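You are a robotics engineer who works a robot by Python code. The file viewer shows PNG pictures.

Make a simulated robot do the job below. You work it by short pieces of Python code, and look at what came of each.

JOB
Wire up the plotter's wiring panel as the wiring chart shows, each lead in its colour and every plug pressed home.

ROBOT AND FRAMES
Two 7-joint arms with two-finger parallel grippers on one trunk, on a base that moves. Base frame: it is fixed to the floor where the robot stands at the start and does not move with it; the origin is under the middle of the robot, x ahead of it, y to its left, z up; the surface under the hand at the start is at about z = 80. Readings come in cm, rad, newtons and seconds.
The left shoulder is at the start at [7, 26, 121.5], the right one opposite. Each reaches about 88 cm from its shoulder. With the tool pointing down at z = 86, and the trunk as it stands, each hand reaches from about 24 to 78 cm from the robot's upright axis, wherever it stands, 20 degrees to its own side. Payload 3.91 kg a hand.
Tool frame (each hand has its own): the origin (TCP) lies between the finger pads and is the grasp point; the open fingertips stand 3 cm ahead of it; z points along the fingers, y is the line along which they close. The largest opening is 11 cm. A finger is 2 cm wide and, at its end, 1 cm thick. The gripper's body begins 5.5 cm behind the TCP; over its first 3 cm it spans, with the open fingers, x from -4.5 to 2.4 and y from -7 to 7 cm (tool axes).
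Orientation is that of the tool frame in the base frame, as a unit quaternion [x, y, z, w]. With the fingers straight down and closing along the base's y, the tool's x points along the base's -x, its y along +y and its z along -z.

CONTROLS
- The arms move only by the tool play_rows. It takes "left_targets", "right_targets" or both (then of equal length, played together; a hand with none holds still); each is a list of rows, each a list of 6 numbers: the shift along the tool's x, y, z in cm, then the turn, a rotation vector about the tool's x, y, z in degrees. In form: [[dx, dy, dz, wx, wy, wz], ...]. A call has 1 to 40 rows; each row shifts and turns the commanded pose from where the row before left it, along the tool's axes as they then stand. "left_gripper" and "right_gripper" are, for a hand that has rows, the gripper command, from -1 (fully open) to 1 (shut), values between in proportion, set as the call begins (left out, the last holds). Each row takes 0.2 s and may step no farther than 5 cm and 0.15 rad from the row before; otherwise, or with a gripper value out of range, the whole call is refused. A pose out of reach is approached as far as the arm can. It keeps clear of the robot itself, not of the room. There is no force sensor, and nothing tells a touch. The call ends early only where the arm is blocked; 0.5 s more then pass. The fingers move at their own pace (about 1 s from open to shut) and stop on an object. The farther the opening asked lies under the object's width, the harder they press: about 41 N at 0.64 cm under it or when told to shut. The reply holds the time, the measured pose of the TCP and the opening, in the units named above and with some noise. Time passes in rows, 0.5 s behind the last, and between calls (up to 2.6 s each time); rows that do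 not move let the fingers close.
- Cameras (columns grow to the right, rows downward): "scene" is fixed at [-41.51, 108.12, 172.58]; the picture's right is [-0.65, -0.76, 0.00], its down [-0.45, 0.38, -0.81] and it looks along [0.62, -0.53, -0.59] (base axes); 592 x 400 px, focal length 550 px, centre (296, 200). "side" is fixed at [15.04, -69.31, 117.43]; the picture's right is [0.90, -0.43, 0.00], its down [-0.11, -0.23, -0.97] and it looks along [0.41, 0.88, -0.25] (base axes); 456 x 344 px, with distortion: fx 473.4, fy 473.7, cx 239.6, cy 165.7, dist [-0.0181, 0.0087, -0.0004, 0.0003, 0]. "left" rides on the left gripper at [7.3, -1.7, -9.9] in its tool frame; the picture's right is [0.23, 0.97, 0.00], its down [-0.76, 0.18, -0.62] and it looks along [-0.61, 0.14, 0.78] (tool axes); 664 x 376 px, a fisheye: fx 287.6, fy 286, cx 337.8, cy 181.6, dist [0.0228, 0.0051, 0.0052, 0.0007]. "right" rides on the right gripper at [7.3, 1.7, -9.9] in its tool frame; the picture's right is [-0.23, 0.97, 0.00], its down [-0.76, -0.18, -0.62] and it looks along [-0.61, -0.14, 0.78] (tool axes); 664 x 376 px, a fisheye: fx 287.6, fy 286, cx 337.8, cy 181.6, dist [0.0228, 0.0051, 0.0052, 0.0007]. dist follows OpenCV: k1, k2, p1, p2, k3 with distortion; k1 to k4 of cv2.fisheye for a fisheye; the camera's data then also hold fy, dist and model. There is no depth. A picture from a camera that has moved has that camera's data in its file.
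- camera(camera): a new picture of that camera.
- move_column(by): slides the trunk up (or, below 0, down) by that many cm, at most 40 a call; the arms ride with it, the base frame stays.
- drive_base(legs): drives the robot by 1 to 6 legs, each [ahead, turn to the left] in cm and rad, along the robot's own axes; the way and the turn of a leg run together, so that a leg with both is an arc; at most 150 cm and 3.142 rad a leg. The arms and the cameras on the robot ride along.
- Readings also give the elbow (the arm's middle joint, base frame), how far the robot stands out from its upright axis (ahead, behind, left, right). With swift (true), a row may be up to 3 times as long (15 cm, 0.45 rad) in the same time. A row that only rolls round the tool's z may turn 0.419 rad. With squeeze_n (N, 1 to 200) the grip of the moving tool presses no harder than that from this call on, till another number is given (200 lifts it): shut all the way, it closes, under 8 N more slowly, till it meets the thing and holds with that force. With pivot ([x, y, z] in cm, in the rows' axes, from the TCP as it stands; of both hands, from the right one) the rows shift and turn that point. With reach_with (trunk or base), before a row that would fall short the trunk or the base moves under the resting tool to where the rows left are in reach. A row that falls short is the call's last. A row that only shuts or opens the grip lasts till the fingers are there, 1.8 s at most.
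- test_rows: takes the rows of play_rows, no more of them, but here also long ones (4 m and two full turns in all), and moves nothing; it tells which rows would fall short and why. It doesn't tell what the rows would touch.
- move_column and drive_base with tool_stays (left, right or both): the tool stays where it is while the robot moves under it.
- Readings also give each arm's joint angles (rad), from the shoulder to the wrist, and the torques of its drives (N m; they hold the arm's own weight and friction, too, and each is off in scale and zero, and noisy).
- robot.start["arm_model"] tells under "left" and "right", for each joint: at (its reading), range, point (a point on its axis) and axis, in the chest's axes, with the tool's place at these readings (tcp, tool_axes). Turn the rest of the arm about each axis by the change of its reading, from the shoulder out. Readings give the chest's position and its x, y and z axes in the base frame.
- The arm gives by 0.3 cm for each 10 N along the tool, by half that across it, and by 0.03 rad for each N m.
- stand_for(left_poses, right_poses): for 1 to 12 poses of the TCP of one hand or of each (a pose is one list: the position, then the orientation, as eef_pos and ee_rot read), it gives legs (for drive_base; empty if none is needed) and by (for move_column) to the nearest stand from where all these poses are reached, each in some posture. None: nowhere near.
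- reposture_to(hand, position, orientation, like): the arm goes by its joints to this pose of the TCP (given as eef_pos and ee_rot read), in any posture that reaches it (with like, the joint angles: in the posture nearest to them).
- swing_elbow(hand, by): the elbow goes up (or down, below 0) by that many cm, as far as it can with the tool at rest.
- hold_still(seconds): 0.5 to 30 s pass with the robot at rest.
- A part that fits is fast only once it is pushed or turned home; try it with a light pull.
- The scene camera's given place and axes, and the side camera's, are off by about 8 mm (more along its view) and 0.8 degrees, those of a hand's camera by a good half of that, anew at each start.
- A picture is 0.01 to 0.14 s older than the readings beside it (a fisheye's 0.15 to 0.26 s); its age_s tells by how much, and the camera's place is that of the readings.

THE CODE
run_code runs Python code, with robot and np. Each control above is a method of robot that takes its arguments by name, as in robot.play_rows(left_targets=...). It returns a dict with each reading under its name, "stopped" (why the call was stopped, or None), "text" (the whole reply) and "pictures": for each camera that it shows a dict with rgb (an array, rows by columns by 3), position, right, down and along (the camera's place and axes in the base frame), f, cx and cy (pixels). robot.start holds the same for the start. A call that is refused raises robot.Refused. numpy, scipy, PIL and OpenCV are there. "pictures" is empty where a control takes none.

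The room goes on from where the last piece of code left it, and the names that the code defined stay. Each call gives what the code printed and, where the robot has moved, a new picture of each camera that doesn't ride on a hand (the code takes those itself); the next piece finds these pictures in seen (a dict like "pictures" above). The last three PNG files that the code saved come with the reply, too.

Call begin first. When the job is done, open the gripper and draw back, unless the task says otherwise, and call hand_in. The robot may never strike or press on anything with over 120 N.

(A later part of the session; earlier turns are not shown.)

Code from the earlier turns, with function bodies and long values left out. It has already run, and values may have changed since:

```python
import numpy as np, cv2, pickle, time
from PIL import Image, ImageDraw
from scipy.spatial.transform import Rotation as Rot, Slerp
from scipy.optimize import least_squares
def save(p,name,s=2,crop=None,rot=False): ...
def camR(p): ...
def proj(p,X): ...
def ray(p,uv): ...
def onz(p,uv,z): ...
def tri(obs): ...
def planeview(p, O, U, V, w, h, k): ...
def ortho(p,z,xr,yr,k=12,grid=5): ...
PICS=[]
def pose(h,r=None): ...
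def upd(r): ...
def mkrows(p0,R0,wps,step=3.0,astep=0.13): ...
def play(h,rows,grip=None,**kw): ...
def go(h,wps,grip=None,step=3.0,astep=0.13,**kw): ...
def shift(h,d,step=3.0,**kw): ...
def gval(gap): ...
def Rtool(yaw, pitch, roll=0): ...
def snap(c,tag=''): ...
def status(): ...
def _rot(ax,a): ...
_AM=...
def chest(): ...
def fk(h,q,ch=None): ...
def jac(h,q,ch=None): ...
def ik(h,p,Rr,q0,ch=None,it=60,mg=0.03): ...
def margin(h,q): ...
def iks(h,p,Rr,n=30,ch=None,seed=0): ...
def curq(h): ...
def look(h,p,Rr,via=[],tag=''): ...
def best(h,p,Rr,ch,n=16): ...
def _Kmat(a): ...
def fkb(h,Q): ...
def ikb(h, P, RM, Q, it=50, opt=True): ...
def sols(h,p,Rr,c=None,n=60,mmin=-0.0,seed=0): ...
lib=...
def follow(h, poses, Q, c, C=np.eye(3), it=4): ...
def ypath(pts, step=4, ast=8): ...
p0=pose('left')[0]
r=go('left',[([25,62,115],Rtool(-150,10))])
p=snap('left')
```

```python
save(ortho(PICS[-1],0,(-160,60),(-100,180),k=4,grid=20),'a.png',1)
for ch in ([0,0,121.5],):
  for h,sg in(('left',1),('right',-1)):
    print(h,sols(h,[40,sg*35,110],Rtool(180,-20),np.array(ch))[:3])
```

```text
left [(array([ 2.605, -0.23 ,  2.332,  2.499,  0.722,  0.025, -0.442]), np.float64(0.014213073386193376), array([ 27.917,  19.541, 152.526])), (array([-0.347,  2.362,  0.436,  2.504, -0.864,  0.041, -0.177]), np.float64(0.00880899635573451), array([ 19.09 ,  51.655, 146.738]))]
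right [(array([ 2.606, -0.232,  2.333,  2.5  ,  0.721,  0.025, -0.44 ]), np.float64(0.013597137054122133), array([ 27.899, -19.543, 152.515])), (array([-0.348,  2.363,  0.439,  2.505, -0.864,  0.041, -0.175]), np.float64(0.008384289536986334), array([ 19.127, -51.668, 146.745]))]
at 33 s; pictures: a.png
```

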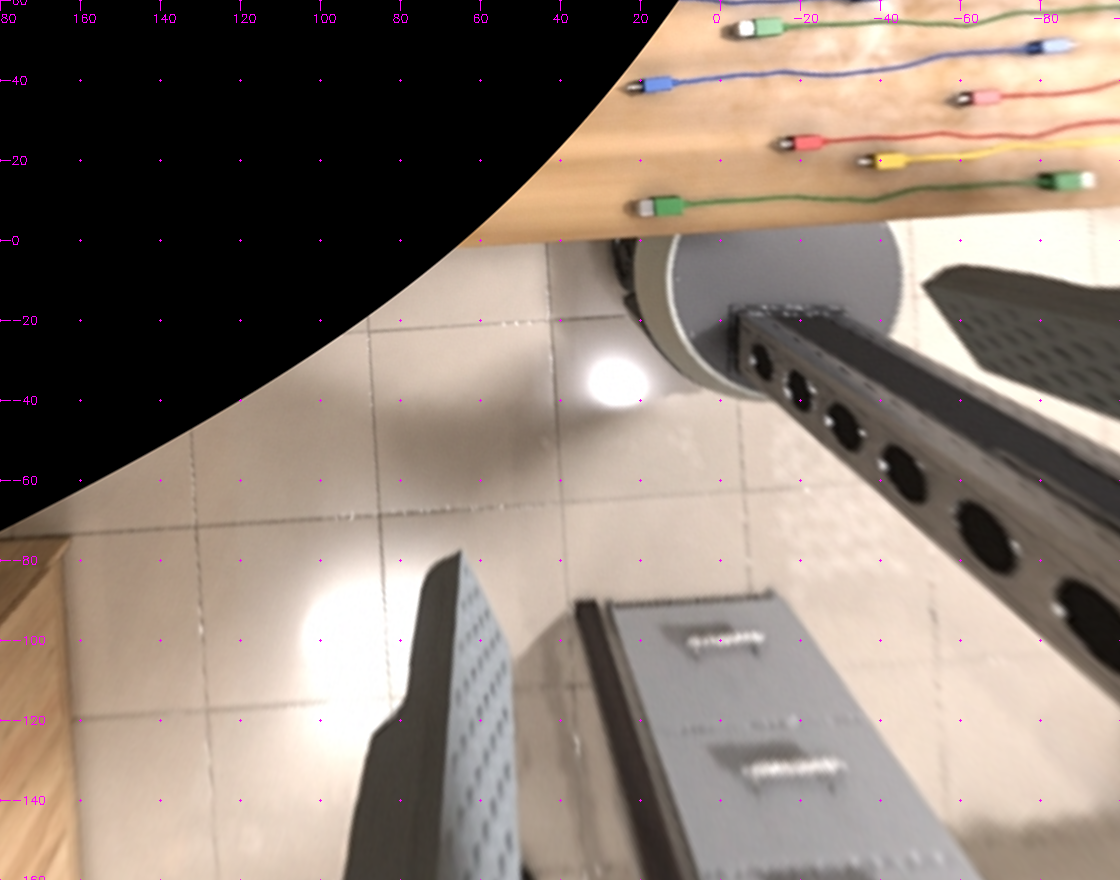

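```python
r=upd(robot.move_column(by=9))
r=go('left',[([35,40,117],Rtool(-170,0))])
status()
r=upd(robot.drive_base(legs=[[-6,0],[0,-0.87],[-38,0],[0,0.874]]))
print(r['text'])
for h,sg in(('left',1),('right',-1)):
    c=chest()[0]
    print(h,sols(h,c+[45,sg*30,-28],Rtool(180,-20))[:3])
```

```text
left [ 35.04  39.76 117.07] z [ 0.002  0.    -1.   ] x [0.985 0.175 0.002] gap 10.99 q [-0.288, 2.354, 0.234, 2.402, -0.895, 0.374, -0.218] elb [17.73, 52.48, 155.82]
right [ 37.95 -14.03 123.96] z [ 0.  0. -1.] x [-1.     0.002  0.   ] gap 10.97 q [2.323, 0.41, -1.765, 2.251, -1.204, 0.602, -2.824] elb [33.42, -38.21, 154.22]
t 36.9 chest [0.02, -0.04, 130.41] base [-0.04, -0.15, -0.004]
time: 44.8
left_eef_pos: [3.98, 69.33, 117.08]
left_ee_rot: [0.997, 0.083, 0.001, 0.001]
left_finger_gap: 10.99
left_joint angles: [-0.29, 2.356, 0.234, 2.398, -0.895, 0.377, -0.22]
left_joint torques: [12.98, 12.05, 5.82, -3.81, 0.02, 0.02, -0.02]
left_elbow: [-13.19, 81.93, 155.85]
right_eef_pos: [6.49, 15.55, 124.02]
right_ee_rot: [0.005, 1.0, -0.002, 0.0]
right_finger_gap: 10.97
right_joint angles: [2.321, 0.408, -1.763, 2.251, -1.206, 0.604, -2.824]
right_joint torques: [22.63, -0.6, 7.81, -2.91, -0.1, -0.03, 0.0]
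right_elbow: [2.17, -8.93, 154.43]
trunk travel left (down, up): [-81.4, 12.6]
robot x, y, heading: [-31.15, 29.84, -0.009]
stands out: [44.6, 28.4, 60.5, 45.0]
chest position: [-31.31, 29.99, 130.37]
chest axes: [[1.0, -0.0083, 0.0], [0.0083, 1.0, -0.0005], [0.0, 0.0005, 1.0]]
left [(array([ 1.896,  0.804, -2.18 ,  2.344, -1.108, -0.435, -0.121]), np.float64(0.1689301038269666), array([  3.281,  81.179, 137.674])), (array([-1.061,  2.471,  0.628,  2.343, -0.822, -0.441, -0.128]), np.float64(0.09112808763936942), array([  4.166,  77.768, 143.202])), (array([ 2.049, -0.35 ,  2.45 ,  2.342,  0.824, -0.441, -0.182]), np.float64(0.05171707615420568), array([  9.05 ,  44.539, 144.943]))]
right [(array([ 1.891,  0.78 , -2.173,  2.329, -1.101, -0.428, -0.128]), np.float64(0.18407922541091404), array([  3.042, -21.131, 137.761])), (array([-1.074,  2.488,  0.651,  2.328, -0.827, -0.431, -0.132]), np.float64(0.07758926646601738), array([  3.874, -17.852, 143.077])), (array([ 2.057, -0.368,  2.47 ,  2.328,  0.809, -0.432, -0.161]), np.float64(0.03311824347652609), array([  8.521,  15.442, 145.045]))]
at 45 s; pictures: scene, side
```

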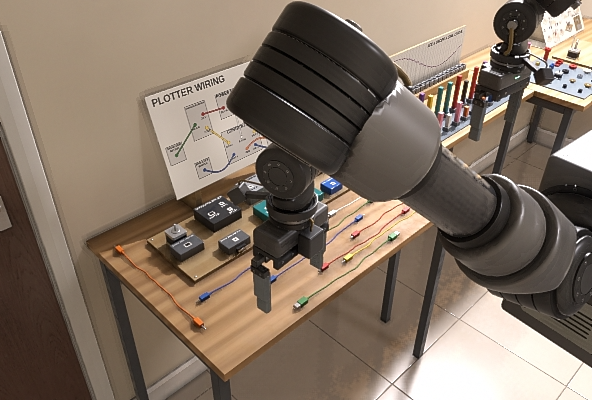

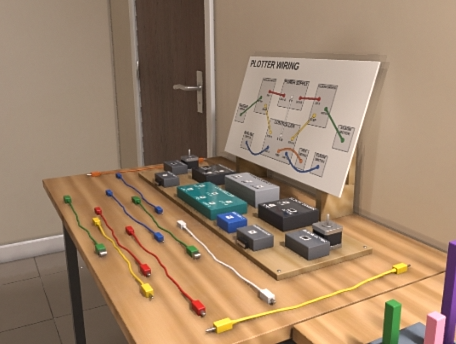

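```python
c=chest()[0]
for h,sg in(('right',-1),('left',1)):
    tp=c+[48,sg*34,-28];Rr=Rtool(180,-25)
    q,e=ik(h,tp,Rr,[1.2,0.9,-1.8,2.2,-0.7,-0.6,-0.6]);print(q,e)
    try:
        r=upd(robot.reposture_to(hand=h,position=list(map(float,tp)),orientation=list(map(float,Rr.as_quat())),like=list(map(float,q))))
    except robot.Refused as ex: print(h,ex)
    status()
```

```text
[ 1.642  0.981 -1.812  2.239 -1.246 -0.49  -0.378] 0.0001834909939755655
left [  3.99  69.28 117.1 ] z [ 0.002 -0.002 -1.   ] x [0.986 0.165 0.002] gap 10.99 q [-0.286, 2.356, 0.234, 2.396, -0.897, 0.382, -0.22] elb [-13.32, 81.97, 155.5]
right [ 16.71  -3.82 102.22] z [ 0.424  0.001 -0.906] x [ 0.906 -0.006  0.424] gap 10.97 q [1.634, 0.979, -1.794, 2.244, -1.262, -0.489, -0.361] elb [-1.15, -26.29, 131.09]
t 47.9 chest [-31.28, 29.82, 130.36] base [-31.15, 29.84, -0.009]
[ 1.643  1.013 -1.813  2.253 -1.248 -0.493 -0.379] 0.0001908431338290912
left [ 16.74  63.93 102.33] z [ 0.418 -0.001 -0.908] x [0.908 0.004 0.418] gap 10.99 q [1.592, 1.016, -1.756, 2.244, -1.272, -0.501, -0.386] elb [-1.22, 86.27, 130.53]
right [ 16.72  -4.13 102.22] z [ 0.422  0.002 -0.907] x [ 0.907 -0.002  0.422] gap 10.97 q [1.616, 0.979, -1.792, 2.236, -1.253, -0.503, -0.377] elb [-0.81, -26.24, 131.27]
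t 52.0 chest [-31.26, 29.86, 130.81] base [-31.15, 29.84, -0.009]
at 52 s; pictures: scene, side
```

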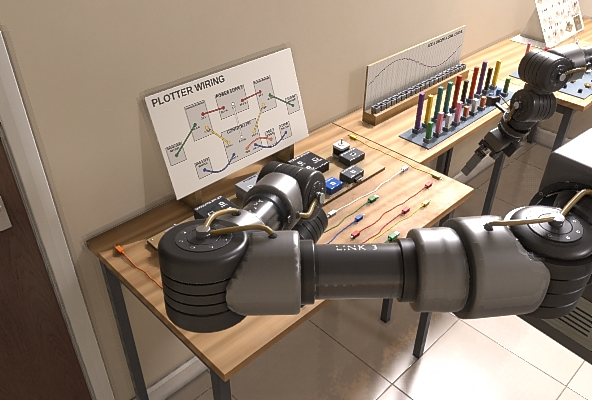

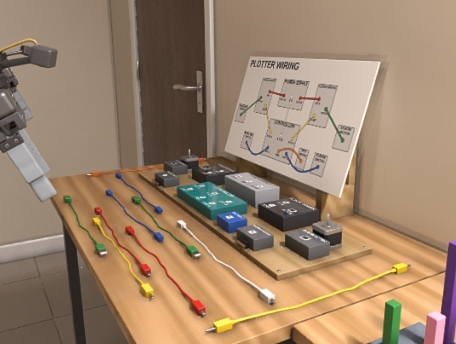

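```python
r=upd(robot.drive_base(legs=[[26,0]]))
status()
def goy(h,pts,grip=None,step=3.0,**kw):
    # pts: (p,yaw,pitch); the first leg goes straight
    wps=[(np.array(pts[0][0],float),Rtool(pts[0][1],pts[0][2]))]
    if len(pts)>1: wps+=ypath(pts,step=step,ast=7)[1:]
    return go(h,wps,grip,step=step+0.01,**kw)
def chk(h,wps):
    p0,R0=pose(h);rows=mkrows(p0,R0,wps,step=12,astep=0.4)
    t=robot.test_rows(**{h+'_targets':rows[:40]});return t['text']
def look(h,p,Rr,via=[],tag='',wait=0.5):
    p=np.array(p,float);t=chk(h,via+[(p,Rr)])
    if not t.startswith('every row'): print('NOT OK',t);return None
    r=go(h,via+[(p,Rr)])
    upd(robot.hold_still(seconds=wait))
    P=snap(h,tag); print(P['id'],pose(h)[0]-p,np.degrees((Rr.inv()*pose(h)[1]).as_rotvec()),curq(h)); return P
CAL={'left':[],'right':[]}
for p,y,t in [([55,55,94],180,-40),([58,46,92],150,-50),([56,36,93],176,-30),([58,28,100],176,-45),([52,42,92],200,-20)]:
    P=look('left',p,Rtool(y,t))
    if P: CAL['left'].append(P)
save(CAL['left'][0],'a.png');save(CAL['left'][2],'b.png');save(CAL['left'][3],'c.png')
```

```text
left [ 42.55  63.74 102.23] z [ 0.418 -0.001 -0.908] x [0.908 0.004 0.418] gap 10.99 q [1.592, 1.016, -1.756, 2.246, -1.272, -0.501, -0.386] elb [24.02, 86.16, 130.79]
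right [ 42.46  -4.24 102.25] z [ 0.422  0.002 -0.907] x [ 0.907 -0.002  0.422] gap 10.97 q [1.616, 0.979, -1.792, 2.236, -1.253, -0.501, -0.377] elb [24.31, -26.57, 131.27]
t 54.3 chest [-5.41, 29.68, 130.74] base [-5.51, 29.78, -0.009]
13 [-0.22  0.05  0.01] [-0.108 -0.122 -0.039] [ 1.316  0.726 -1.758  1.82  -0.789 -0.846 -0.761]
14 [ 0.06 -0.02  0.03] [0.134 0.056 0.129] [ 1.26   0.66  -1.888  1.662 -0.155 -0.531 -1.511]
15 [0.06 0.15 0.22] [-0.063  0.045  0.256] [ 1.314  0.215 -1.634  1.461 -1.166 -0.709 -0.522]
16 [ 0.03 -0.09 -0.07] [-0.128 -0.281 -0.21 ] [ 1.395  0.033 -1.649  1.421 -1.18  -0.906 -0.398]
17 [ 0.04  0.04 -0.01] [ 0.208  0.267 -0.208] [ 1.491  0.195 -1.95   1.534 -1.225 -0.417  0.145]
at 65 s; pictures: scene, side, a.png, b.png, c.png
```

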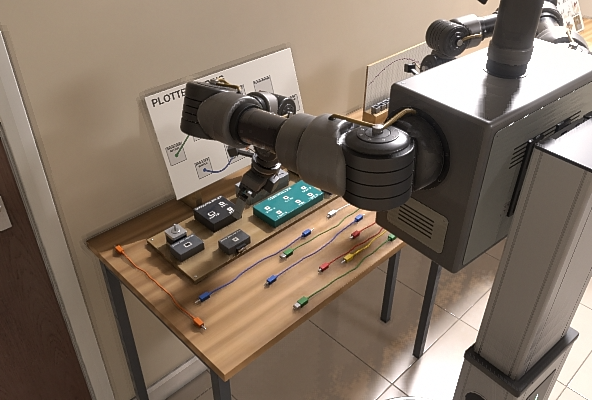

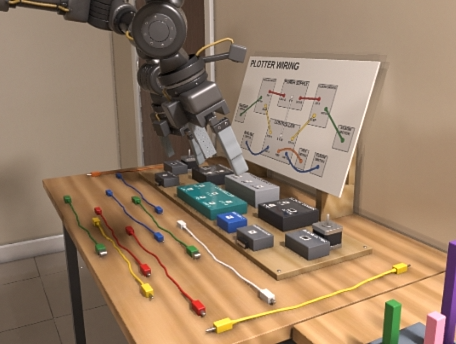

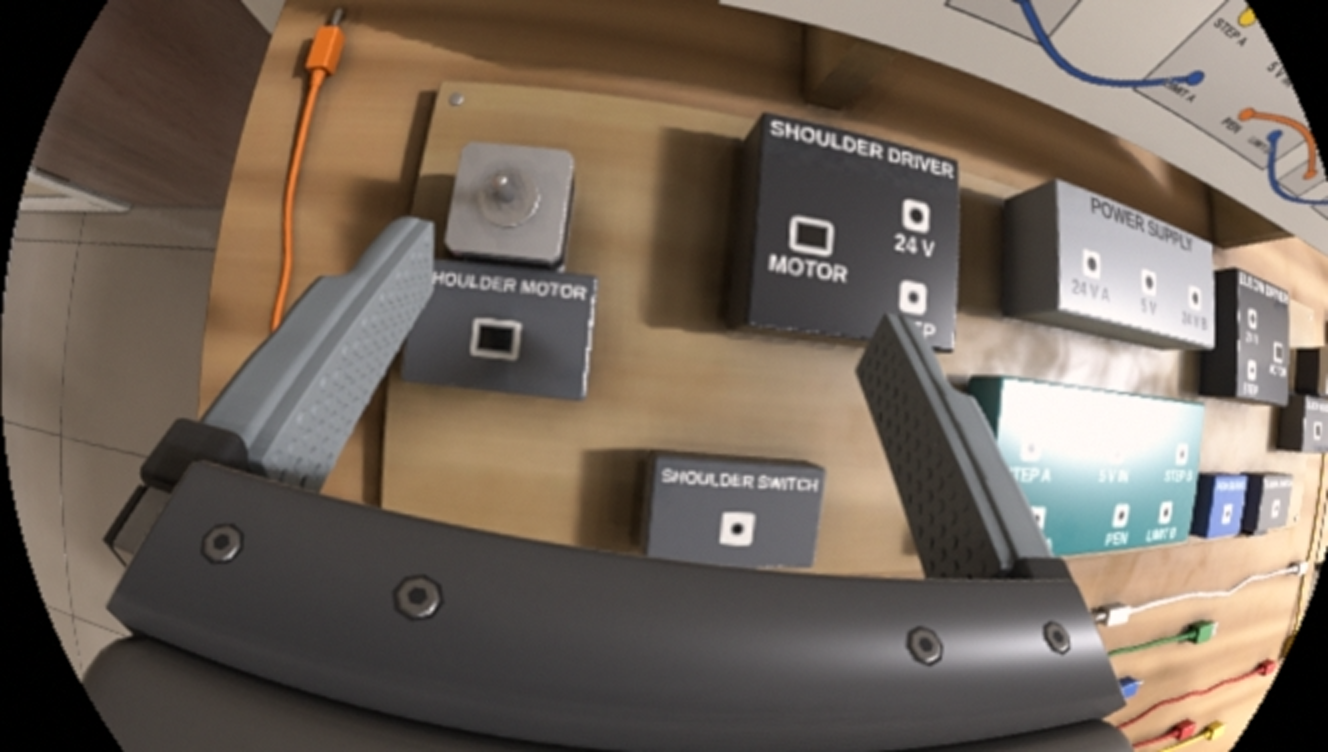

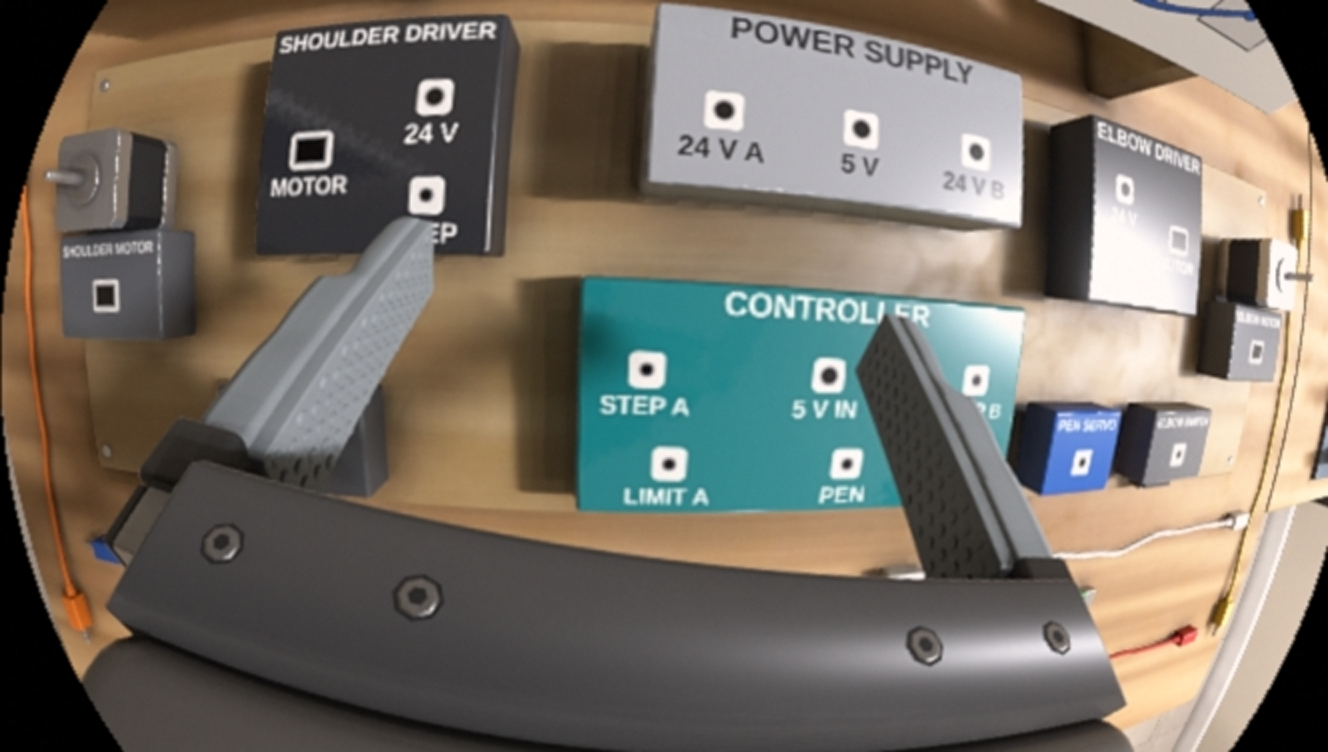

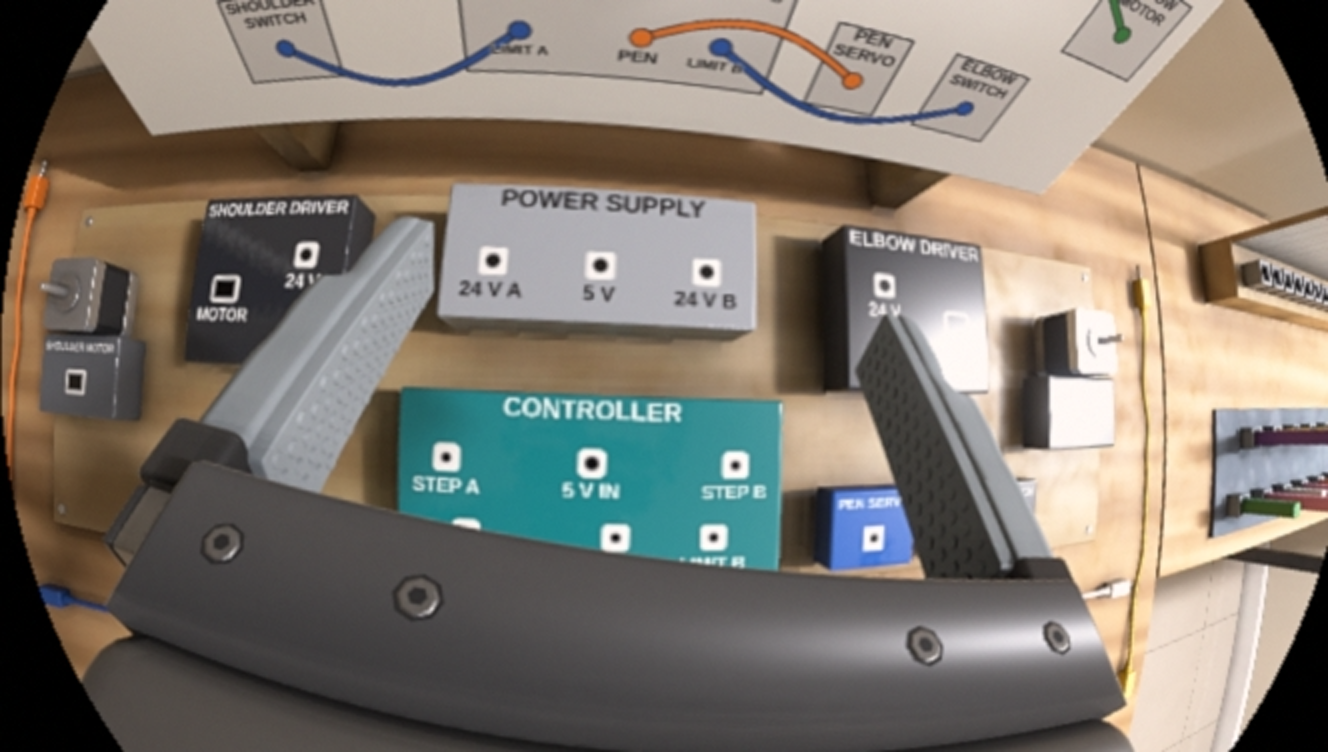

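```python
for p,y,t in [([54,30,93],230,0),([54,36,92],270,35),([54,48,91],270,20),([55,24,92],160,-45),([56,16,94],150,-40),([57,40,91],176,-48)]:
    P=look('left',p,Rtool(y,t))
    if P: CAL['left'].append(P)
go('left',[([48,58,102],Rtool(176,-30))])
for p,y,t in [([57,2,94],180,-40),([59,12,92],205,-50),([57,22,93],176,-30),([58,30,100],180,-45),([53,16,92],160,-20),([54,26,93],130,0),([54,22,92],90,35),([55,10,91],90,20),([55,32,92],195,-45),([56,41,94],205,-40),([58,17,91],176,-48)]:
    P=look('right',p,Rtool(y,t))
    if P: CAL['right'].append(P)
save(CAL['right'][0],'a.png');save(CAL['right'][6],'b.png');save(CAL['left'][6],'c.png')
```

```text
18 [-0.25 -0.24 -0.17] [-0.159 -0.201  0.306] [ 1.475 -0.157 -1.899  0.833 -1.271  0.14   0.332]
19 [0.12 0.17 0.19] [-0.179 -0.051 -0.029] [ 1.21   0.367 -1.456  1.196 -0.995  0.136  0.761]
20 [-0.08  0.11  0.17] [-0.188  0.303 -0.131] [ 1.292  0.494 -1.532  1.244 -1.169  0.052  0.724]
21 [ 0.13 -0.2  -0.14] [ 0.26  -0.001 -0.193] [ 1.489 -0.063 -2.166  1.449 -0.618 -0.73  -0.517]
22 [-0.28  0.31  0.07] [-0.218 -0.121  0.003] [ 1.506 -0.19  -2.079  1.232 -0.646 -0.454 -0.707]
23 [ 0.31 -0.09 -0.2 ] [-0.093 -0.2   -0.031] [ 1.464  0.241 -2.171  1.616 -0.618 -0.92  -0.449]
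24 [0.14 0.08 0.05] [-0.333 -0.122  0.245] [ 1.361  0.717 -1.792  1.726 -0.735 -0.752 -0.831]
25 [-0.07 -0.05 -0.03] [ 0.492  0.129 -0.144] [ 1.279  0.635 -1.909  1.635 -0.161 -0.564 -1.442]
26 [-0.06 -0.02  0.18] [-0.137  0.271  0.118] [ 1.304  0.164 -1.599  1.37  -1.239 -0.74  -0.414]
27 [-0.07  0.27 -0.07] [ 0.088 -0.589 -0.212] [ 1.381  0.01  -1.613  1.395 -1.26  -0.934 -0.333]
28 [ 0.06 -0.28 -0.12] [0.145 0.427 0.385] [ 1.466  0.223 -1.866  1.494 -1.262 -0.435  0.051]
29 [-0.12  0.13 -0.08] [-0.256 -0.007 -0.098] [ 1.499 -0.098 -1.936  0.927 -1.243  0.155  0.354]
30 [ 0.22 -0.06 -0.16] [ 0.155  0.282 -0.049] [ 1.241  0.365 -1.496  1.199 -0.986  0.166  0.77 ]
31 [-0.03 -0.14 -0.02] [ 0.014 -0.697  0.08 ] [ 1.332  0.466 -1.625  1.162 -1.114  0.15   0.682]
32 [-0.31  0.12 -0.18] [-0.164  0.044 -0.503] [ 1.506 -0.054 -2.196  1.494 -0.675 -0.768 -0.398]
33 [0.08 0.06 0.2 ] [-0.139  0.015  0.368] [ 1.518 -0.194 -2.084  1.25  -0.696 -0.494 -0.604]
34 [ 0.09  0.06 -0.03] [ 0.313 -0.208 -0.101] [ 1.478  0.204 -2.15   1.566 -0.789 -0.906 -0.248]
at 107 s; pictures: scene, side, a.png, b.png, c.png
```

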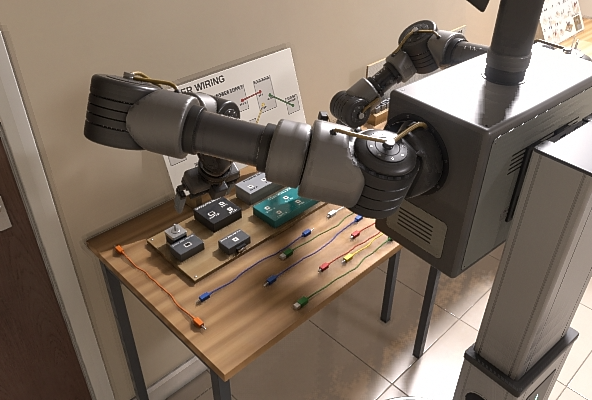

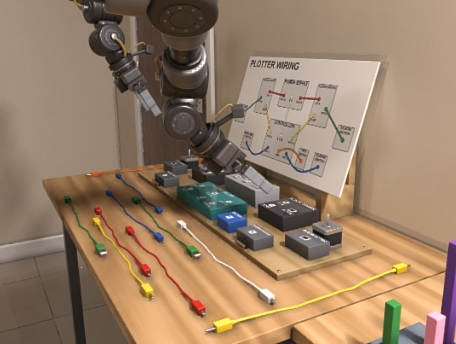

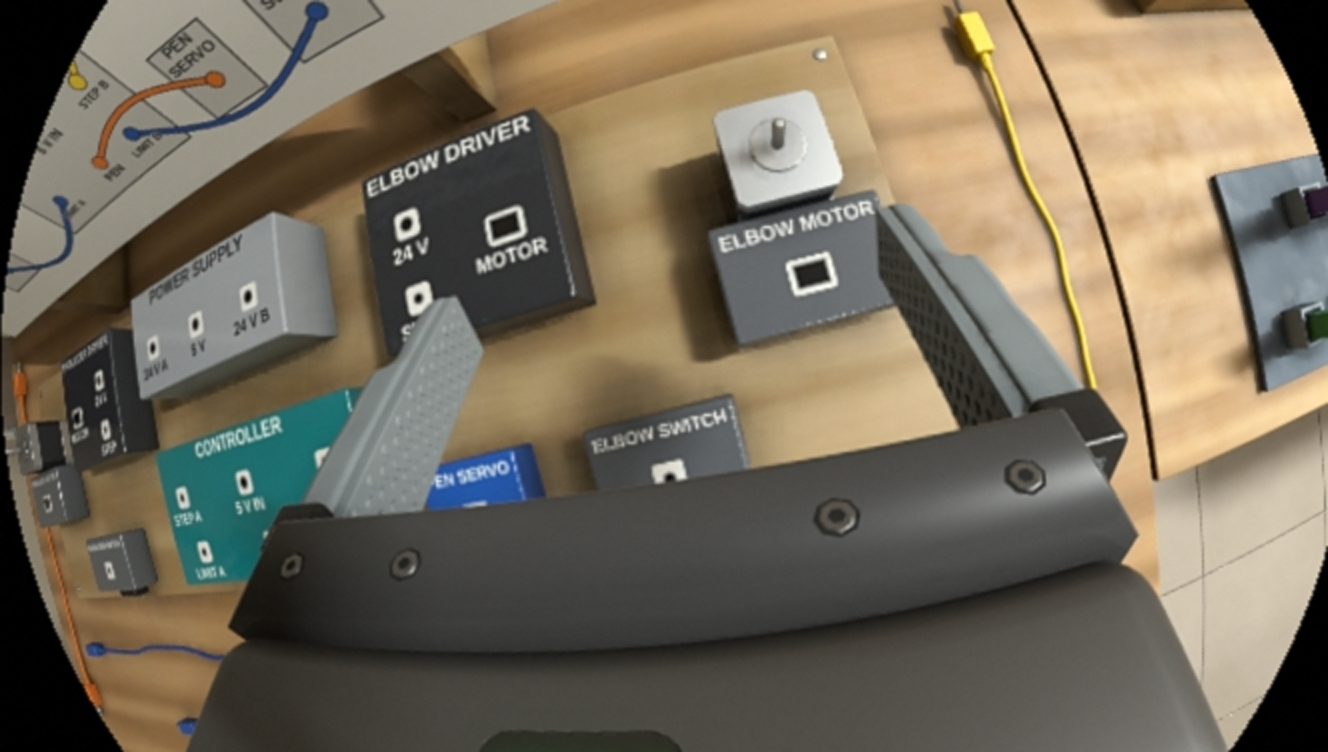

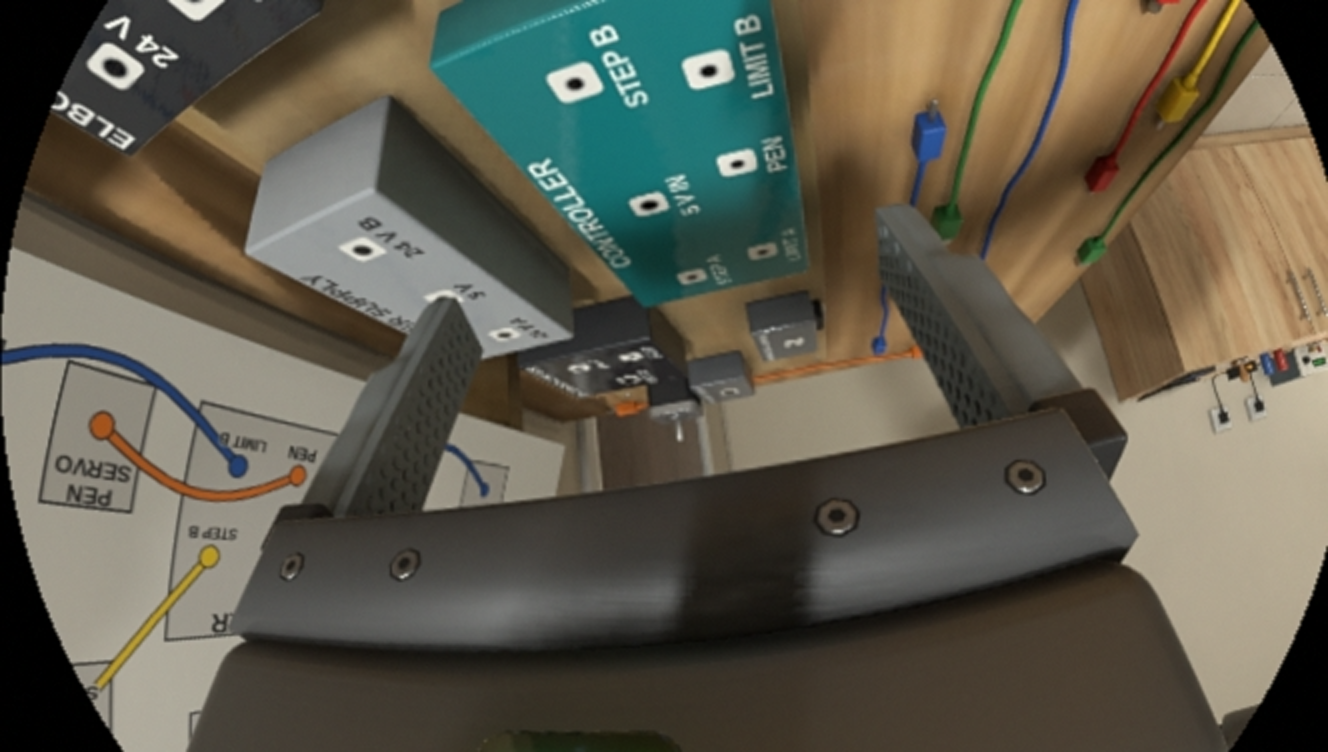

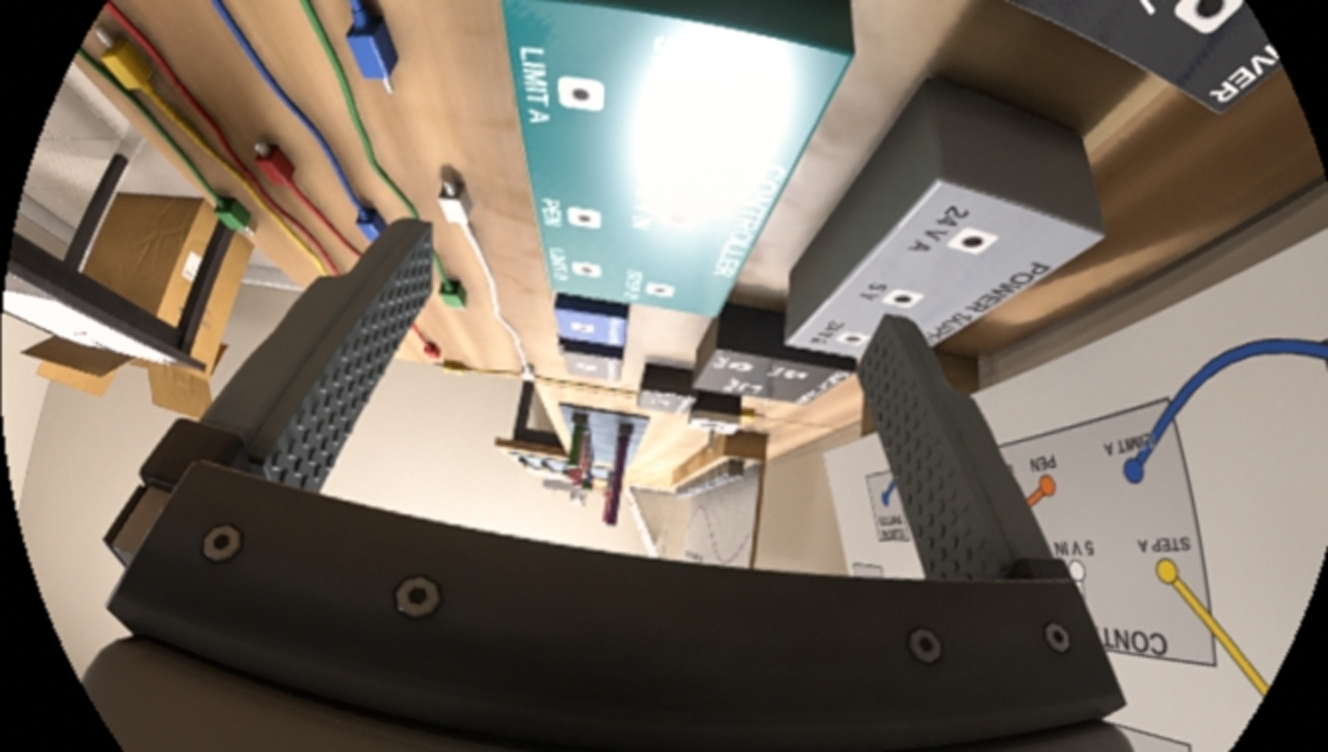

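```python
man={15:dict(SM=(105,296),SDM=(311,150),SD24=(435,96),SDST=(426,195),PA=(724,110),P5=(861,130),PB=(977,152),ED24=(1125,189),EDM=(1179,241),EM=(1256,351),STA=(647,370),IN5=(829,375),STB=(976,380),LA=(669,464),PEN=(846,464),SERVO=(1082,462),ES=(1178,454)),
13:dict(SM=(496,339),SDM=(811,235),SD24=(916,215),SDST=(913,297),SS=(737,528),PA=(1092,263),P5=(1149,281),PB=(1195,297),PEN=(1120,516),LB=(1165,512),STB=(1182,453),ED24=(1252,318),EDST=(1251,370)),
16:dict(PA=(493,260),P5=(600,265),PB=(707,272),ED24=(884,285),STA=(446,457),IN5=(592,463),STB=(735,465),PEN=(615,538),LB=(714,537),SERVO=(874,538),SD24=(306,254),SDM=(225,288),SM=(75,382)),
24:dict(ED24=(406,223),EDM=(505,225),EDST=(419,298),EM=(812,274),ES=(670,477),PB=(248,297),P5=(196,324),PA=(153,348),IN5=(244,483),STA=(183,497),LA=(205,552),SS=(110,570))}
names='SM SDM SD24 SDST PA P5 PB ED24 EDST EDM EM SS STA IN5 STB LA PEN LB SERVO ES'.split()
SK={}
for n in names:
    obs=[(PICS[i],(np.array(m[n])+0.5)/2-0.5) for i,m in man.items() if n in m]
    SK[n],e=tri(obs);print(n,SK[n],np.abs(e).max())
PYAW=-3.9
def patch(P,X,w=3.0,k=40,yaw=None):
    a=np.radians(PYAW if yaw is None else yaw);ex=np.array([np.cos(a),np.sin(a),0]);ey=np.array([-np.sin(a),np.cos(a),0])
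    n=int(w*k);c=(n-1)/2/k
    return planeview(P,X+ex*c+ey*c,-ey,-ex,w,w,k),ex,ey
ims=[patch(PICS[i],SK[n],k=80)[0] for i,n in[(13,'SM'),(15,'PA'),(15,'STA'),(15,'SD24'),(24,'EM')]]
save(np.hstack(ims),'a.png',1)
```

```text
SM [54.572 60.53  84.909] 2.5
SDM [60.822 49.41  85.352] 3.0
SD24 [62.956 44.735 85.379] 3.3
SDST [59.401 44.459 85.283] 2.6
PA [63.54  34.468 85.92 ] 3.6
P5 [63.888 29.41  85.919] 3.8
PB [64.22  24.347 85.978] 3.6
ED24 [65.313 14.316 85.074] 4.3
EDST [61.754 13.93  85.08 ] 4.2
EDM [64.033  9.333 85.302] 1.6
EM [59.501 -2.206 84.896] 2.5
SS [49.085 50.019 83.994] 6.2
STA [54.177 36.    84.117] 4.4
IN5 [54.689 28.861 84.271] 4.2
STB [54.938 22.015 84.732] 2.2
LA [50.812 34.577 84.229] 4.7
PEN [50.855 27.528 84.652] 2.4
LB [51.134 22.777 84.65 ] 0.2
SERVO [51.561 14.056 85.002] 1.7
ES [52.611  4.598 84.535] 4.5
at 107 s; pictures: a.png
```

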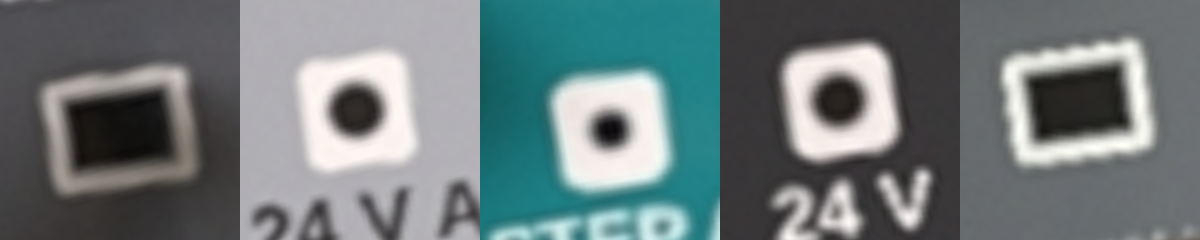

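```python
lib = r'''
PYAW=3.9
KIND={n:'sig' for n in names}
for n in('SM','SDM','EDM','EM'):KIND[n]='usb'
for n in('SD24','PA','P5','PB','ED24','IN5'):KIND[n]='pow'
def templ(kind,k=40):
    w,hh=(2.05,1.65) if kind=='usb' else (1.6,1.6)
    nx,ny=int(w*k)//2*2,int(hh*k)//2*2;s=4
    x,y=np.meshgrid((np.arange(nx*s)-(nx*s-1)/2)/k/s,(np.arange(ny*s)-(ny*s-1)/2)/k/s)
    T=np.full(x.shape,0.35)
    if kind=='usb':
        T[(abs(x)<0.9)&(abs(y)<0.7)]=1;T[(abs(x)<0.68)&(abs(y)<0.48)]=0.1
    else:
        T[(abs(x)<0.675)&(abs(y)<0.675)]=1;T[np.hypot(x,y)<(0.36 if kind=='pow' else 0.26)]=0.1
    return cv2.GaussianBlur(cv2.resize(T,(nx,ny),interpolation=cv2.INTER_AREA),(0,0),1.8).astype(np.float32)
TM={k:templ(k) for k in('usb','pow','sig')}
def detect(P,X,kind,search=0.8,k=40):
    uv=proj(P,X)
    if not(8<uv[0]<656 and 8<uv[1]<368): return None
    w=round((2.1+2*search)*k/2)*2/k+1e-6
    im,ex,ey=patch(P,X,w,k);g=im.astype(np.float32).min(2);T=TM[kind]
    M=cv2.matchTemplate(g,T,cv2.TM_CCOEFF_NORMED);j,i=np.unravel_index(M.argmax(),M.shape)
    if not(0<i<M.shape[1]-1 and 0<j<M.shape[0]-1): return None
    di=0.5*(M[j,i-1]-M[j,i+1])/(M[j,i-1]-2*M[j,i]+M[j,i+1]);dj=0.5*(M[j-1,i]-M[j+1,i])/(M[j-1,i]-2*M[j,i]+M[j+1,i])
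    Y=X-ey*(i+di-(M.shape[1]-1)/2)/k-ex*(j+dj-(M.shape[0]-1)/2)/k
    return proj(P,Y),float(M[j,i]),Y
CC={'left':np.zeros(6),'right':np.zeros(6)}   # mount correction in camera axes: shift cm, turn rad
CF={'left':np.zeros(3),'right':np.zeros(3)}
def corr(P,c=None,f=None):
    P=P.get('raw',P);h=P['cam'];c=CC[h] if c is None else c;f=CF[h] if f is None else f
    Rm=camR(P);Q=dict(P);Q['raw']=P;Q['position']=P['position']+Rm@c[:3];R2=Rm@Rot.from_rotvec(c[3:]).as_matrix()
    Q['right'],Q['down'],Q['along']=R2.T
    Q['f']=P['f']*(1+f[0]);Q['fy']=P['fy']*(1+f[0]);Q['cx']=P['cx']+f[1];Q['cy']=P['cy']+f[2]
    return Q
'''
open('lib6.py','w').write(lib); exec(lib)
def gather(search,thr=0.85):
    O=[]
    for h in CAL:
        for P in CAL[h]:
            Q=corr(P)
            for n in names:
                d=SK[n]-Q['position'];dist=np.linalg.norm(d)
                if dist>38 or -d[2]/dist<0.4: continue
                r=detect(Q,SK[n],KIND[n],search)
                if r and r[1]>thr: O.append((P['id'],n,r[0],r[1]))
    return O
def bundle(O,fint=False):
    ids=sorted({o[0] for o in O});grp={i:([names.index(o[1]) for o in O if o[0]==i],np.array([o[2] for o in O if o[0]==i])) for i in ids}
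    x0=np.r_[CC['left'],CC['right'],CF['left'],CF['right'],np.concatenate([SK[n] for n in names])]
    def res(x):
        X=x[18:].reshape(-1,3);out=[]
        for i in ids:
            P=PICS[i];k=0 if P['cam']=='left' else 1
            out.append((proj(corr(P,x[6*k:6*k+6],x[12+3*k:15+3*k]),X[grp[i][0]])-grp[i][1]).ravel())
        out.append(x[12:18]*(np.array([10,.1,.1]*2) if fint else 1e4))
        return np.concatenate(out)
    s=least_squares(res,x0,loss='soft_l1',f_scale=0.5,x_scale='jac');return s,ids,grp
for search in (1.0,0.5):
    O=gather(search);s,ids,grp=bundle(O);x=s.x
    CC['left'],CC['right']=x[:6],x[6:12];SK={n:x[18+3*i:21+3*i] for i,n in enumerate(names)}
    print(len(O),np.sqrt(np.mean(s.fun**2)),x[:3],np.degrees(x[3:6]),x[6:9],np.degrees(x[9:12]))
for i in ids:
    e=proj(corr(PICS[i]),np.array([SK[names[j]] for j in grp[i][0]]))-grp[i][1];print(i,len(e),e.mean(0),e.std(0))
for n in names: print(n,SK[n])
s2,_,_=bundle(O,True);print(np.sqrt(np.mean(s2.fun**2)),s2.x[:18])
```

```text
182 0.5328545234509701 [ 0.234 -0.338  0.93 ] [ 0.378  0.312 -0.096] [ 0.266 -0.112 -0.033] [-0.412  0.254 -0.082]
206 0.5606651470223548 [ 0.242 -0.37   0.963] [ 0.31   0.324 -0.094] [ 0.289 -0.057  0.01 ] [-0.262  0.241 -0.083]
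13 6 [ 0.125 -1.205] [0.132 0.234]
14 7 [0.723 1.048] [0.602 0.049]
15 14 [-0.54   0.096] [0.226 0.119]
16 12 [ 0.244 -0.46 ] [0.143 0.146]
17 9 [ 0.022 -0.573] [0.457 0.368]
18 10 [-0.025  0.15 ] [0.248 0.196]
19 4 [0.396 0.381] [0.407 0.19 ]
20 4 [-0.144  0.032] [0.184 0.354]
21 15 [0.598 0.347] [0.357 0.361]
22 10 [-0.903 -0.132] [0.129 0.146]
23 8 [-0.127  0.091] [0.269 0.273]
24 7 [-0.026 -0.152] [0.221 0.146]
25 9 [-0.173  0.752] [0.383 0.313]
26 13 [0.185 0.213] [0.513 0.251]
27 10 [-0.209  0.504] [0.34 0.24]
28 11 [ 0.28  -0.455] [0.384 0.203]
29 9 [-0.071 -1.261] [0.156 0.424]
30 8 [0.623 0.8  ] [0.2   0.457]
31 6 [-0.69  -0.334] [0.208 0.216]
32 15 [-0.394 -0.347] [0.299 0.191]
33 11 [0.695 0.009] [0.272 0.129]
34 8 [-0.008  0.346] [0.324 0.163]
SM [55.102 60.182 83.767]
SDM [61.366 48.99  84.442]
SD24 [63.516 44.324 84.451]
SDST [59.924 44.045 84.452]
PA [63.859 34.213 85.495]
P5 [64.217 29.235 85.522]
PB [64.591 24.247 85.512]
ED24 [65.722 14.184 84.517]
EDST [62.115 13.943 84.586]
EDM [64.262  9.31  84.587]
EM [59.764 -2.656 84.02 ]
SS [49.349 49.722 83.689]
STA [54.528 35.536 83.897]
IN5 [55.065 28.565 83.898]
STB [55.569 21.601 83.907]
LA [51.004 34.285 83.873]
PEN [51.538 27.15  83.92 ]
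LB [51.899 22.353 83.895]
SERVO [52.033 13.317 83.736]
ES [52.749  4.37  83.868]
0.5543513386526115 [ 0.227 -0.342  1.078  0.005  0.    -0.002  0.316 -0.071 -0.077 -0.004  0.007 -0.001 -0.004 -1.826  0.442  0.003  0.997 -0.417]
at 107 s; pictures: none, as the robot has not moved
```

```python
lib = r'''
def perturb(Q,d):
    Q=dict(Q);Rm=Rot.from_rotvec(d[3:]).as_matrix()@camR(Q);Q['position']=Q['position']+d[:3];Q['right'],Q['down'],Q['along']=Rm.T;return Q
def toolframe(P):
    # tool pose that goes with this (corrected or localised) camera pose
    raw=P.get('raw',P);Q=corr(raw);Rt=Rot.from_quat(raw['tq']).as_matrix()
    A=camR(P)@camR(Q).T
    return P['position']+A@(raw['tp']-Q['position']),Rot.from_matrix(A@Rt)
'''
open('lib7.py','w').write(lib); exec(lib)
O=gather(0.4,0.88)
ids=sorted({o[0] for o in O});grp={i:([names.index(o[1]) for o in O if o[0]==i],np.array([o[2] for o in O if o[0]==i])) for i in ids}
same=[['SM','EM'],['SS','ES'],['SDM','SD24','SDST','ED24','EDST','EDM'],['PA','P5','PB'],['STA','IN5','STB','LA','PEN','LB']]
def res(x):
    X=x[12:72].reshape(-1,3);out=[]
    for k_,i in enumerate(ids):
        P=PICS[i];k=0 if P['cam']=='left' else 1;d=x[72+6*k_:78+6*k_]
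        out.append((proj(perturb(corr(P,x[6*k:6*k+6]),d),X[grp[i][0]])-grp[i][1]).ravel()/0.12)
        out.append(d[:3]/0.07);out.append(d[3:]/0.002)
    for g in same:
        z=X[[names.index(n) for n in g],2];out.append((z-z.mean())/0.005)
    return np.concatenate(out)
x0=np.r_[CC['left'],CC['right'],np.concatenate([SK[n] for n in names]),np.zeros(6*len(ids))]
s=least_squares(res,x0,loss='soft_l1',f_scale=1.5,x_scale='jac',max_nfev=25);x=s.x
CC['left'],CC['right']=x[:6],x[6:12];SK={n:x[12+3*i:15+3*i] for i,n in enumerate(names)}
print(x[:3],np.degrees(x[3:6]),x[6:9],np.degrees(x[9:12]))
for k_,i in enumerate(ids):
    d=x[72+6*k_:78+6*k_];e=proj(perturb(corr(PICS[i]),d),np.array([SK[names[j]] for j in grp[i][0]]))-grp[i][1];print(i,len(e),np.sqrt((e**2).mean()).round(2),d[:3],np.degrees(d[3:]))
a=np.radians(3.9);Rp=Rot.from_euler('z',a)
for n in names: print(n,SK[n],Rp.inv().apply(SK[n]-SK['P5']))
def overlay(P,pts,name=None,s=4,crop=None,lines=[],col=(255,0,0)):
    im=P['rgb'];x0=y0=0
    if crop: x0,y0=crop[:2];im=im[crop[1]:crop[3],crop[0]:crop[2]]
    im=cv2.resize(np.ascontiguousarray(im),None,fx=s,fy=s,interpolation=cv2.INTER_CUBIC)
    f=lambda X:((proj(P,np.array(X,float))-[x0,y0]+0.5)*s-0.5)
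    for X in pts:
        u=f(X);cv2.circle(im,(int(u[0]*16),int(u[1]*16)),40,col,-1,cv2.LINE_AA,4)
    for A,B in lines:
        u=f(np.linspace(A,B,6));cv2.polylines(im,[(u*16).astype(np.int32)],False,col,1,cv2.LINE_AA,4)
    if name: Image.fromarray(im).save(name)
    return im
for i,nm in((13,'a.png'),(24,'b.png')):
    Q=corr(PICS[i]);tp,Rt=toolframe(Q)
    overlay(Q,[tp+Rt.apply([sx,sy*y,z]) for sx in(-1,1) for sy in(-1,1) for y,z in((5.5,3),(6.5,3),(5.5,0))],nm,3,(120,60,560,300))
```

```text
[ 0.291 -0.469  0.938] [ 0.051  0.172 -0.045] [0.307 0.02  0.019] [-0.108  0.168  0.043]
13 5 0.02 [ 0.134 -0.003  0.019] [-0.01  -0.081  0.047]
14 7 0.07 [-0.077 -0.052 -0.004] [ 0.039 -0.011 -0.079]
15 12 0.04 [-0.016  0.032 -0.   ] [ 0.082 -0.019 -0.047]
16 11 0.05 [ 0.035 -0.024 -0.003] [-0.008 -0.071  0.034]
17 6 0.04 [0.022 0.103 0.045] [-0.049  0.024  0.116]
18 8 0.06 [ 0.002  0.003 -0.016] [-0.017  0.062 -0.005]
19 3 0.04 [ 0.009 -0.048  0.007] [ 0.003 -0.088  0.032]
20 3 0.05 [ 0.024 -0.018  0.03 ] [-0.033 -0.018  0.066]
21 14 0.05 [-0.083 -0.045 -0.016] [ 0.051 -0.049 -0.113]
22 10 0.03 [ 0.009  0.044 -0.032] [ 0.07  -0.     0.067]
23 7 0.02 [0.002 0.067 0.029] [-0.059  0.024  0.014]
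24 5 0.03 [-0.034  0.001 -0.014] [-0.025  0.004  0.022]
25 9 0.04 [-0.098 -0.077  0.03 ] [ 0.108  0.007 -0.005]
26 13 0.03 [-0.023  0.     0.093] [-0.004  0.015  0.067]
27 10 0.03 [-0.023 -0.015 -0.102] [0.07  0.017 0.019]
28 10 0.04 [ 0.023  0.014 -0.068] [-0.027  0.026  0.065]
29 9 0.04 [ 0.051 -0.075  0.008] [-0.017  0.081 -0.079]
30 6 0.04 [-0.031  0.066  0.022] [0.032 0.051 0.007]
31 5 0.05 [ 0.004 -0.046 -0.045] [ 0.002  0.038 -0.064]
32 15 0.04 [ 0.036  0.06  -0.005] [ 0.053 -0.068 -0.021]
33 11 0.07 [0.044 0.    0.03 ] [-0.079 -0.052  0.01 ]
34 7 0.02 [-0.009  0.027 -0.02 ] [-0.024  0.005  0.113]
SM [55.186 60.156 83.928] [-6.909 31.444 -1.582]
SDM [61.397 48.996 84.511] [-1.472 19.888 -0.999]
SD24 [63.532 44.339 84.509] [ 0.342 15.096 -1.001]
SDST [59.942 44.081 84.511] [-3.257 15.083 -0.998]
PA [63.861 34.239 85.508] [-0.017  4.997 -0.001]
P5 [64.218 29.255 85.509] [0. 0. 0.]
PB [64.574 24.267 85.509] [ 0.016 -5.001 -0.   ]
ED24 [65.69  14.213 84.51 ] [  0.445 -15.107  -0.999]
EDST [62.101 13.952 84.511] [ -3.153 -15.123  -0.998]
EDM [64.24   9.297 84.512] [ -1.336 -19.913  -0.997]
EM [59.681 -2.665 83.928] [ -6.697 -31.537  -1.582]
SS [49.432 49.736 83.734] [-13.359  21.44   -1.776]
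STA [54.541 35.574 83.917] [-9.225  6.963 -1.593]
IN5 [55.041 28.598 83.916] [-9.201 -0.031 -1.594]
STB [55.541 21.611 83.914] [-9.177 -7.036 -1.595]
LA [51.02  34.325 83.917] [-12.822   5.956  -1.592]
PEN [51.529 27.147 83.916] [-12.803  -1.24   -1.594]
LB [51.873 22.352 83.916] [-12.786  -6.047  -1.593]
SERVO [52.024 13.333 83.719] [-13.249 -15.055  -1.79 ]
ES [52.672  4.348 83.734] [-13.214 -24.064  -1.776]
at 107 s; pictures: a.png, b.png
```

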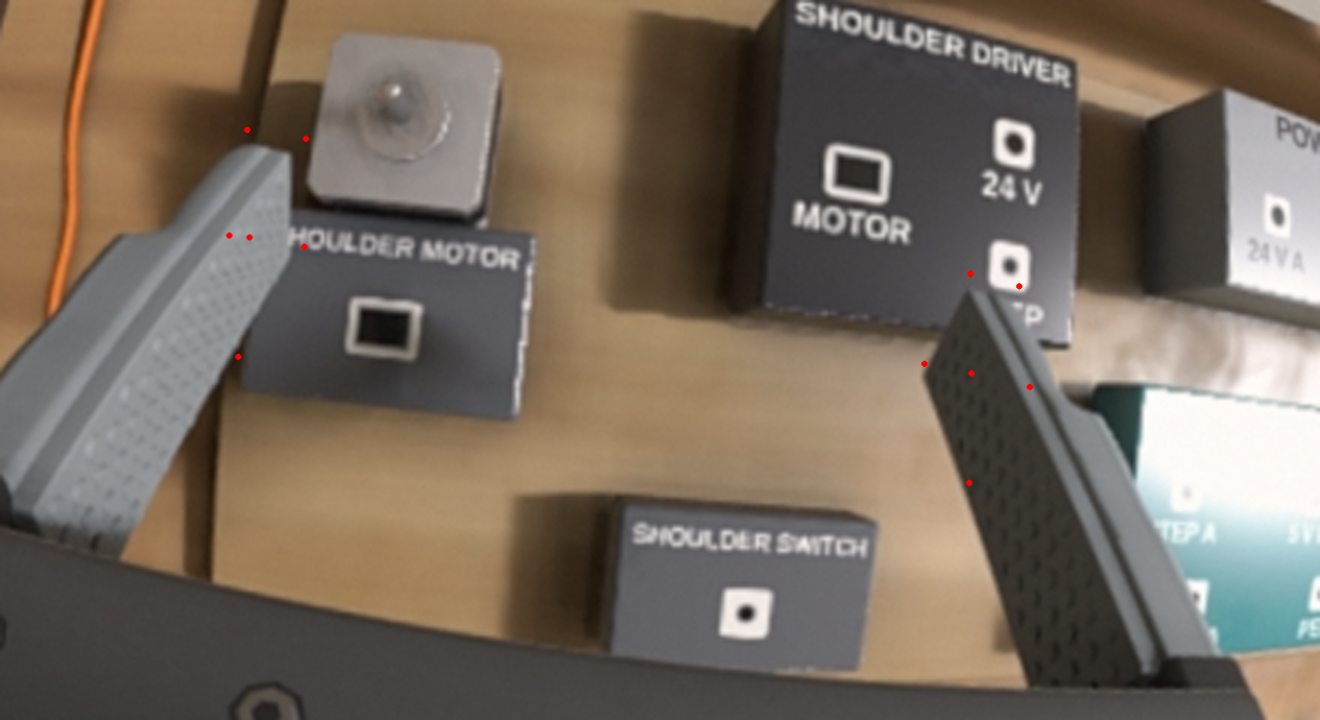

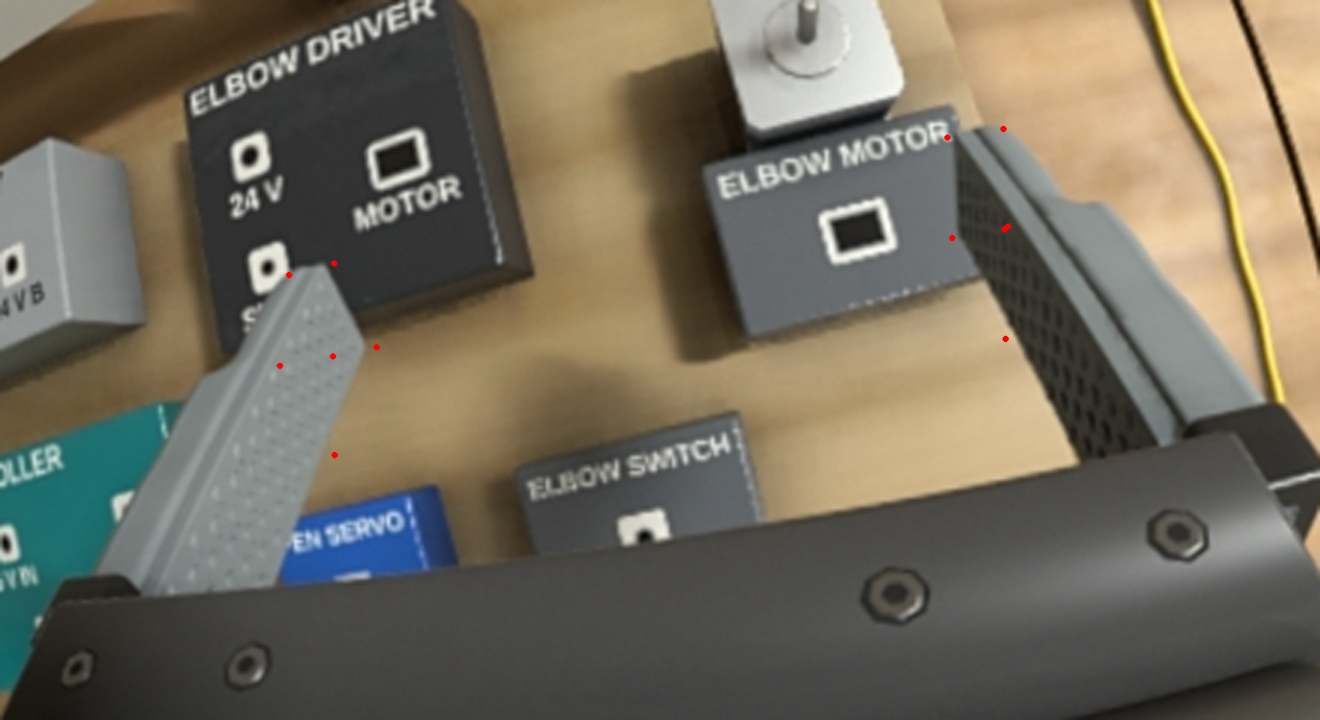

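```python
PYAW=4.09
go('right',[([50,8,100],Rtool(176,-40)),([42,8,97],Rtool(176,-35))])
go('left',[([40,58,97],Rtool(176,-35))])
FP={}
for g in (11,5,1.3):
    r=upd(robot.play_rows(left_targets=[[0]*6],right_targets=[[0]*6],left_gripper=gval(g),right_gripper=gval(g)))
    upd(robot.hold_still(seconds=0.5))
    for h in('left','right'): FP[h,g]=snap(h)
    print(r['left_finger_gap'],r['right_finger_gap'])
def fo(h,g,crop,s=6):
    Q=corr(FP[h,g]);tp,Rt=toolframe(Q);gg=FP[h,g]['gap']/2
    return overlay(Q,[tp+Rt.apply([sx,sy*gg,3]) for sx in(-1,1) for sy in(-1,1)],None,s,crop)
save(np.vstack([fo('left',5,(230,90,440,200)),fo('right',5,(230,90,440,200))]),'a.png',1)
save(np.vstack([fo('left',1.3,(260,90,420,180),8),fo('right',1.3,(260,90,420,180),8)]),'b.png',1)
save(FP['left',1.3],'c.png')
```

```text
10.99 10.97
5.01 5.01
1.31 1.33
at 114 s; pictures: scene, side, a.png, b.png, c.png
```

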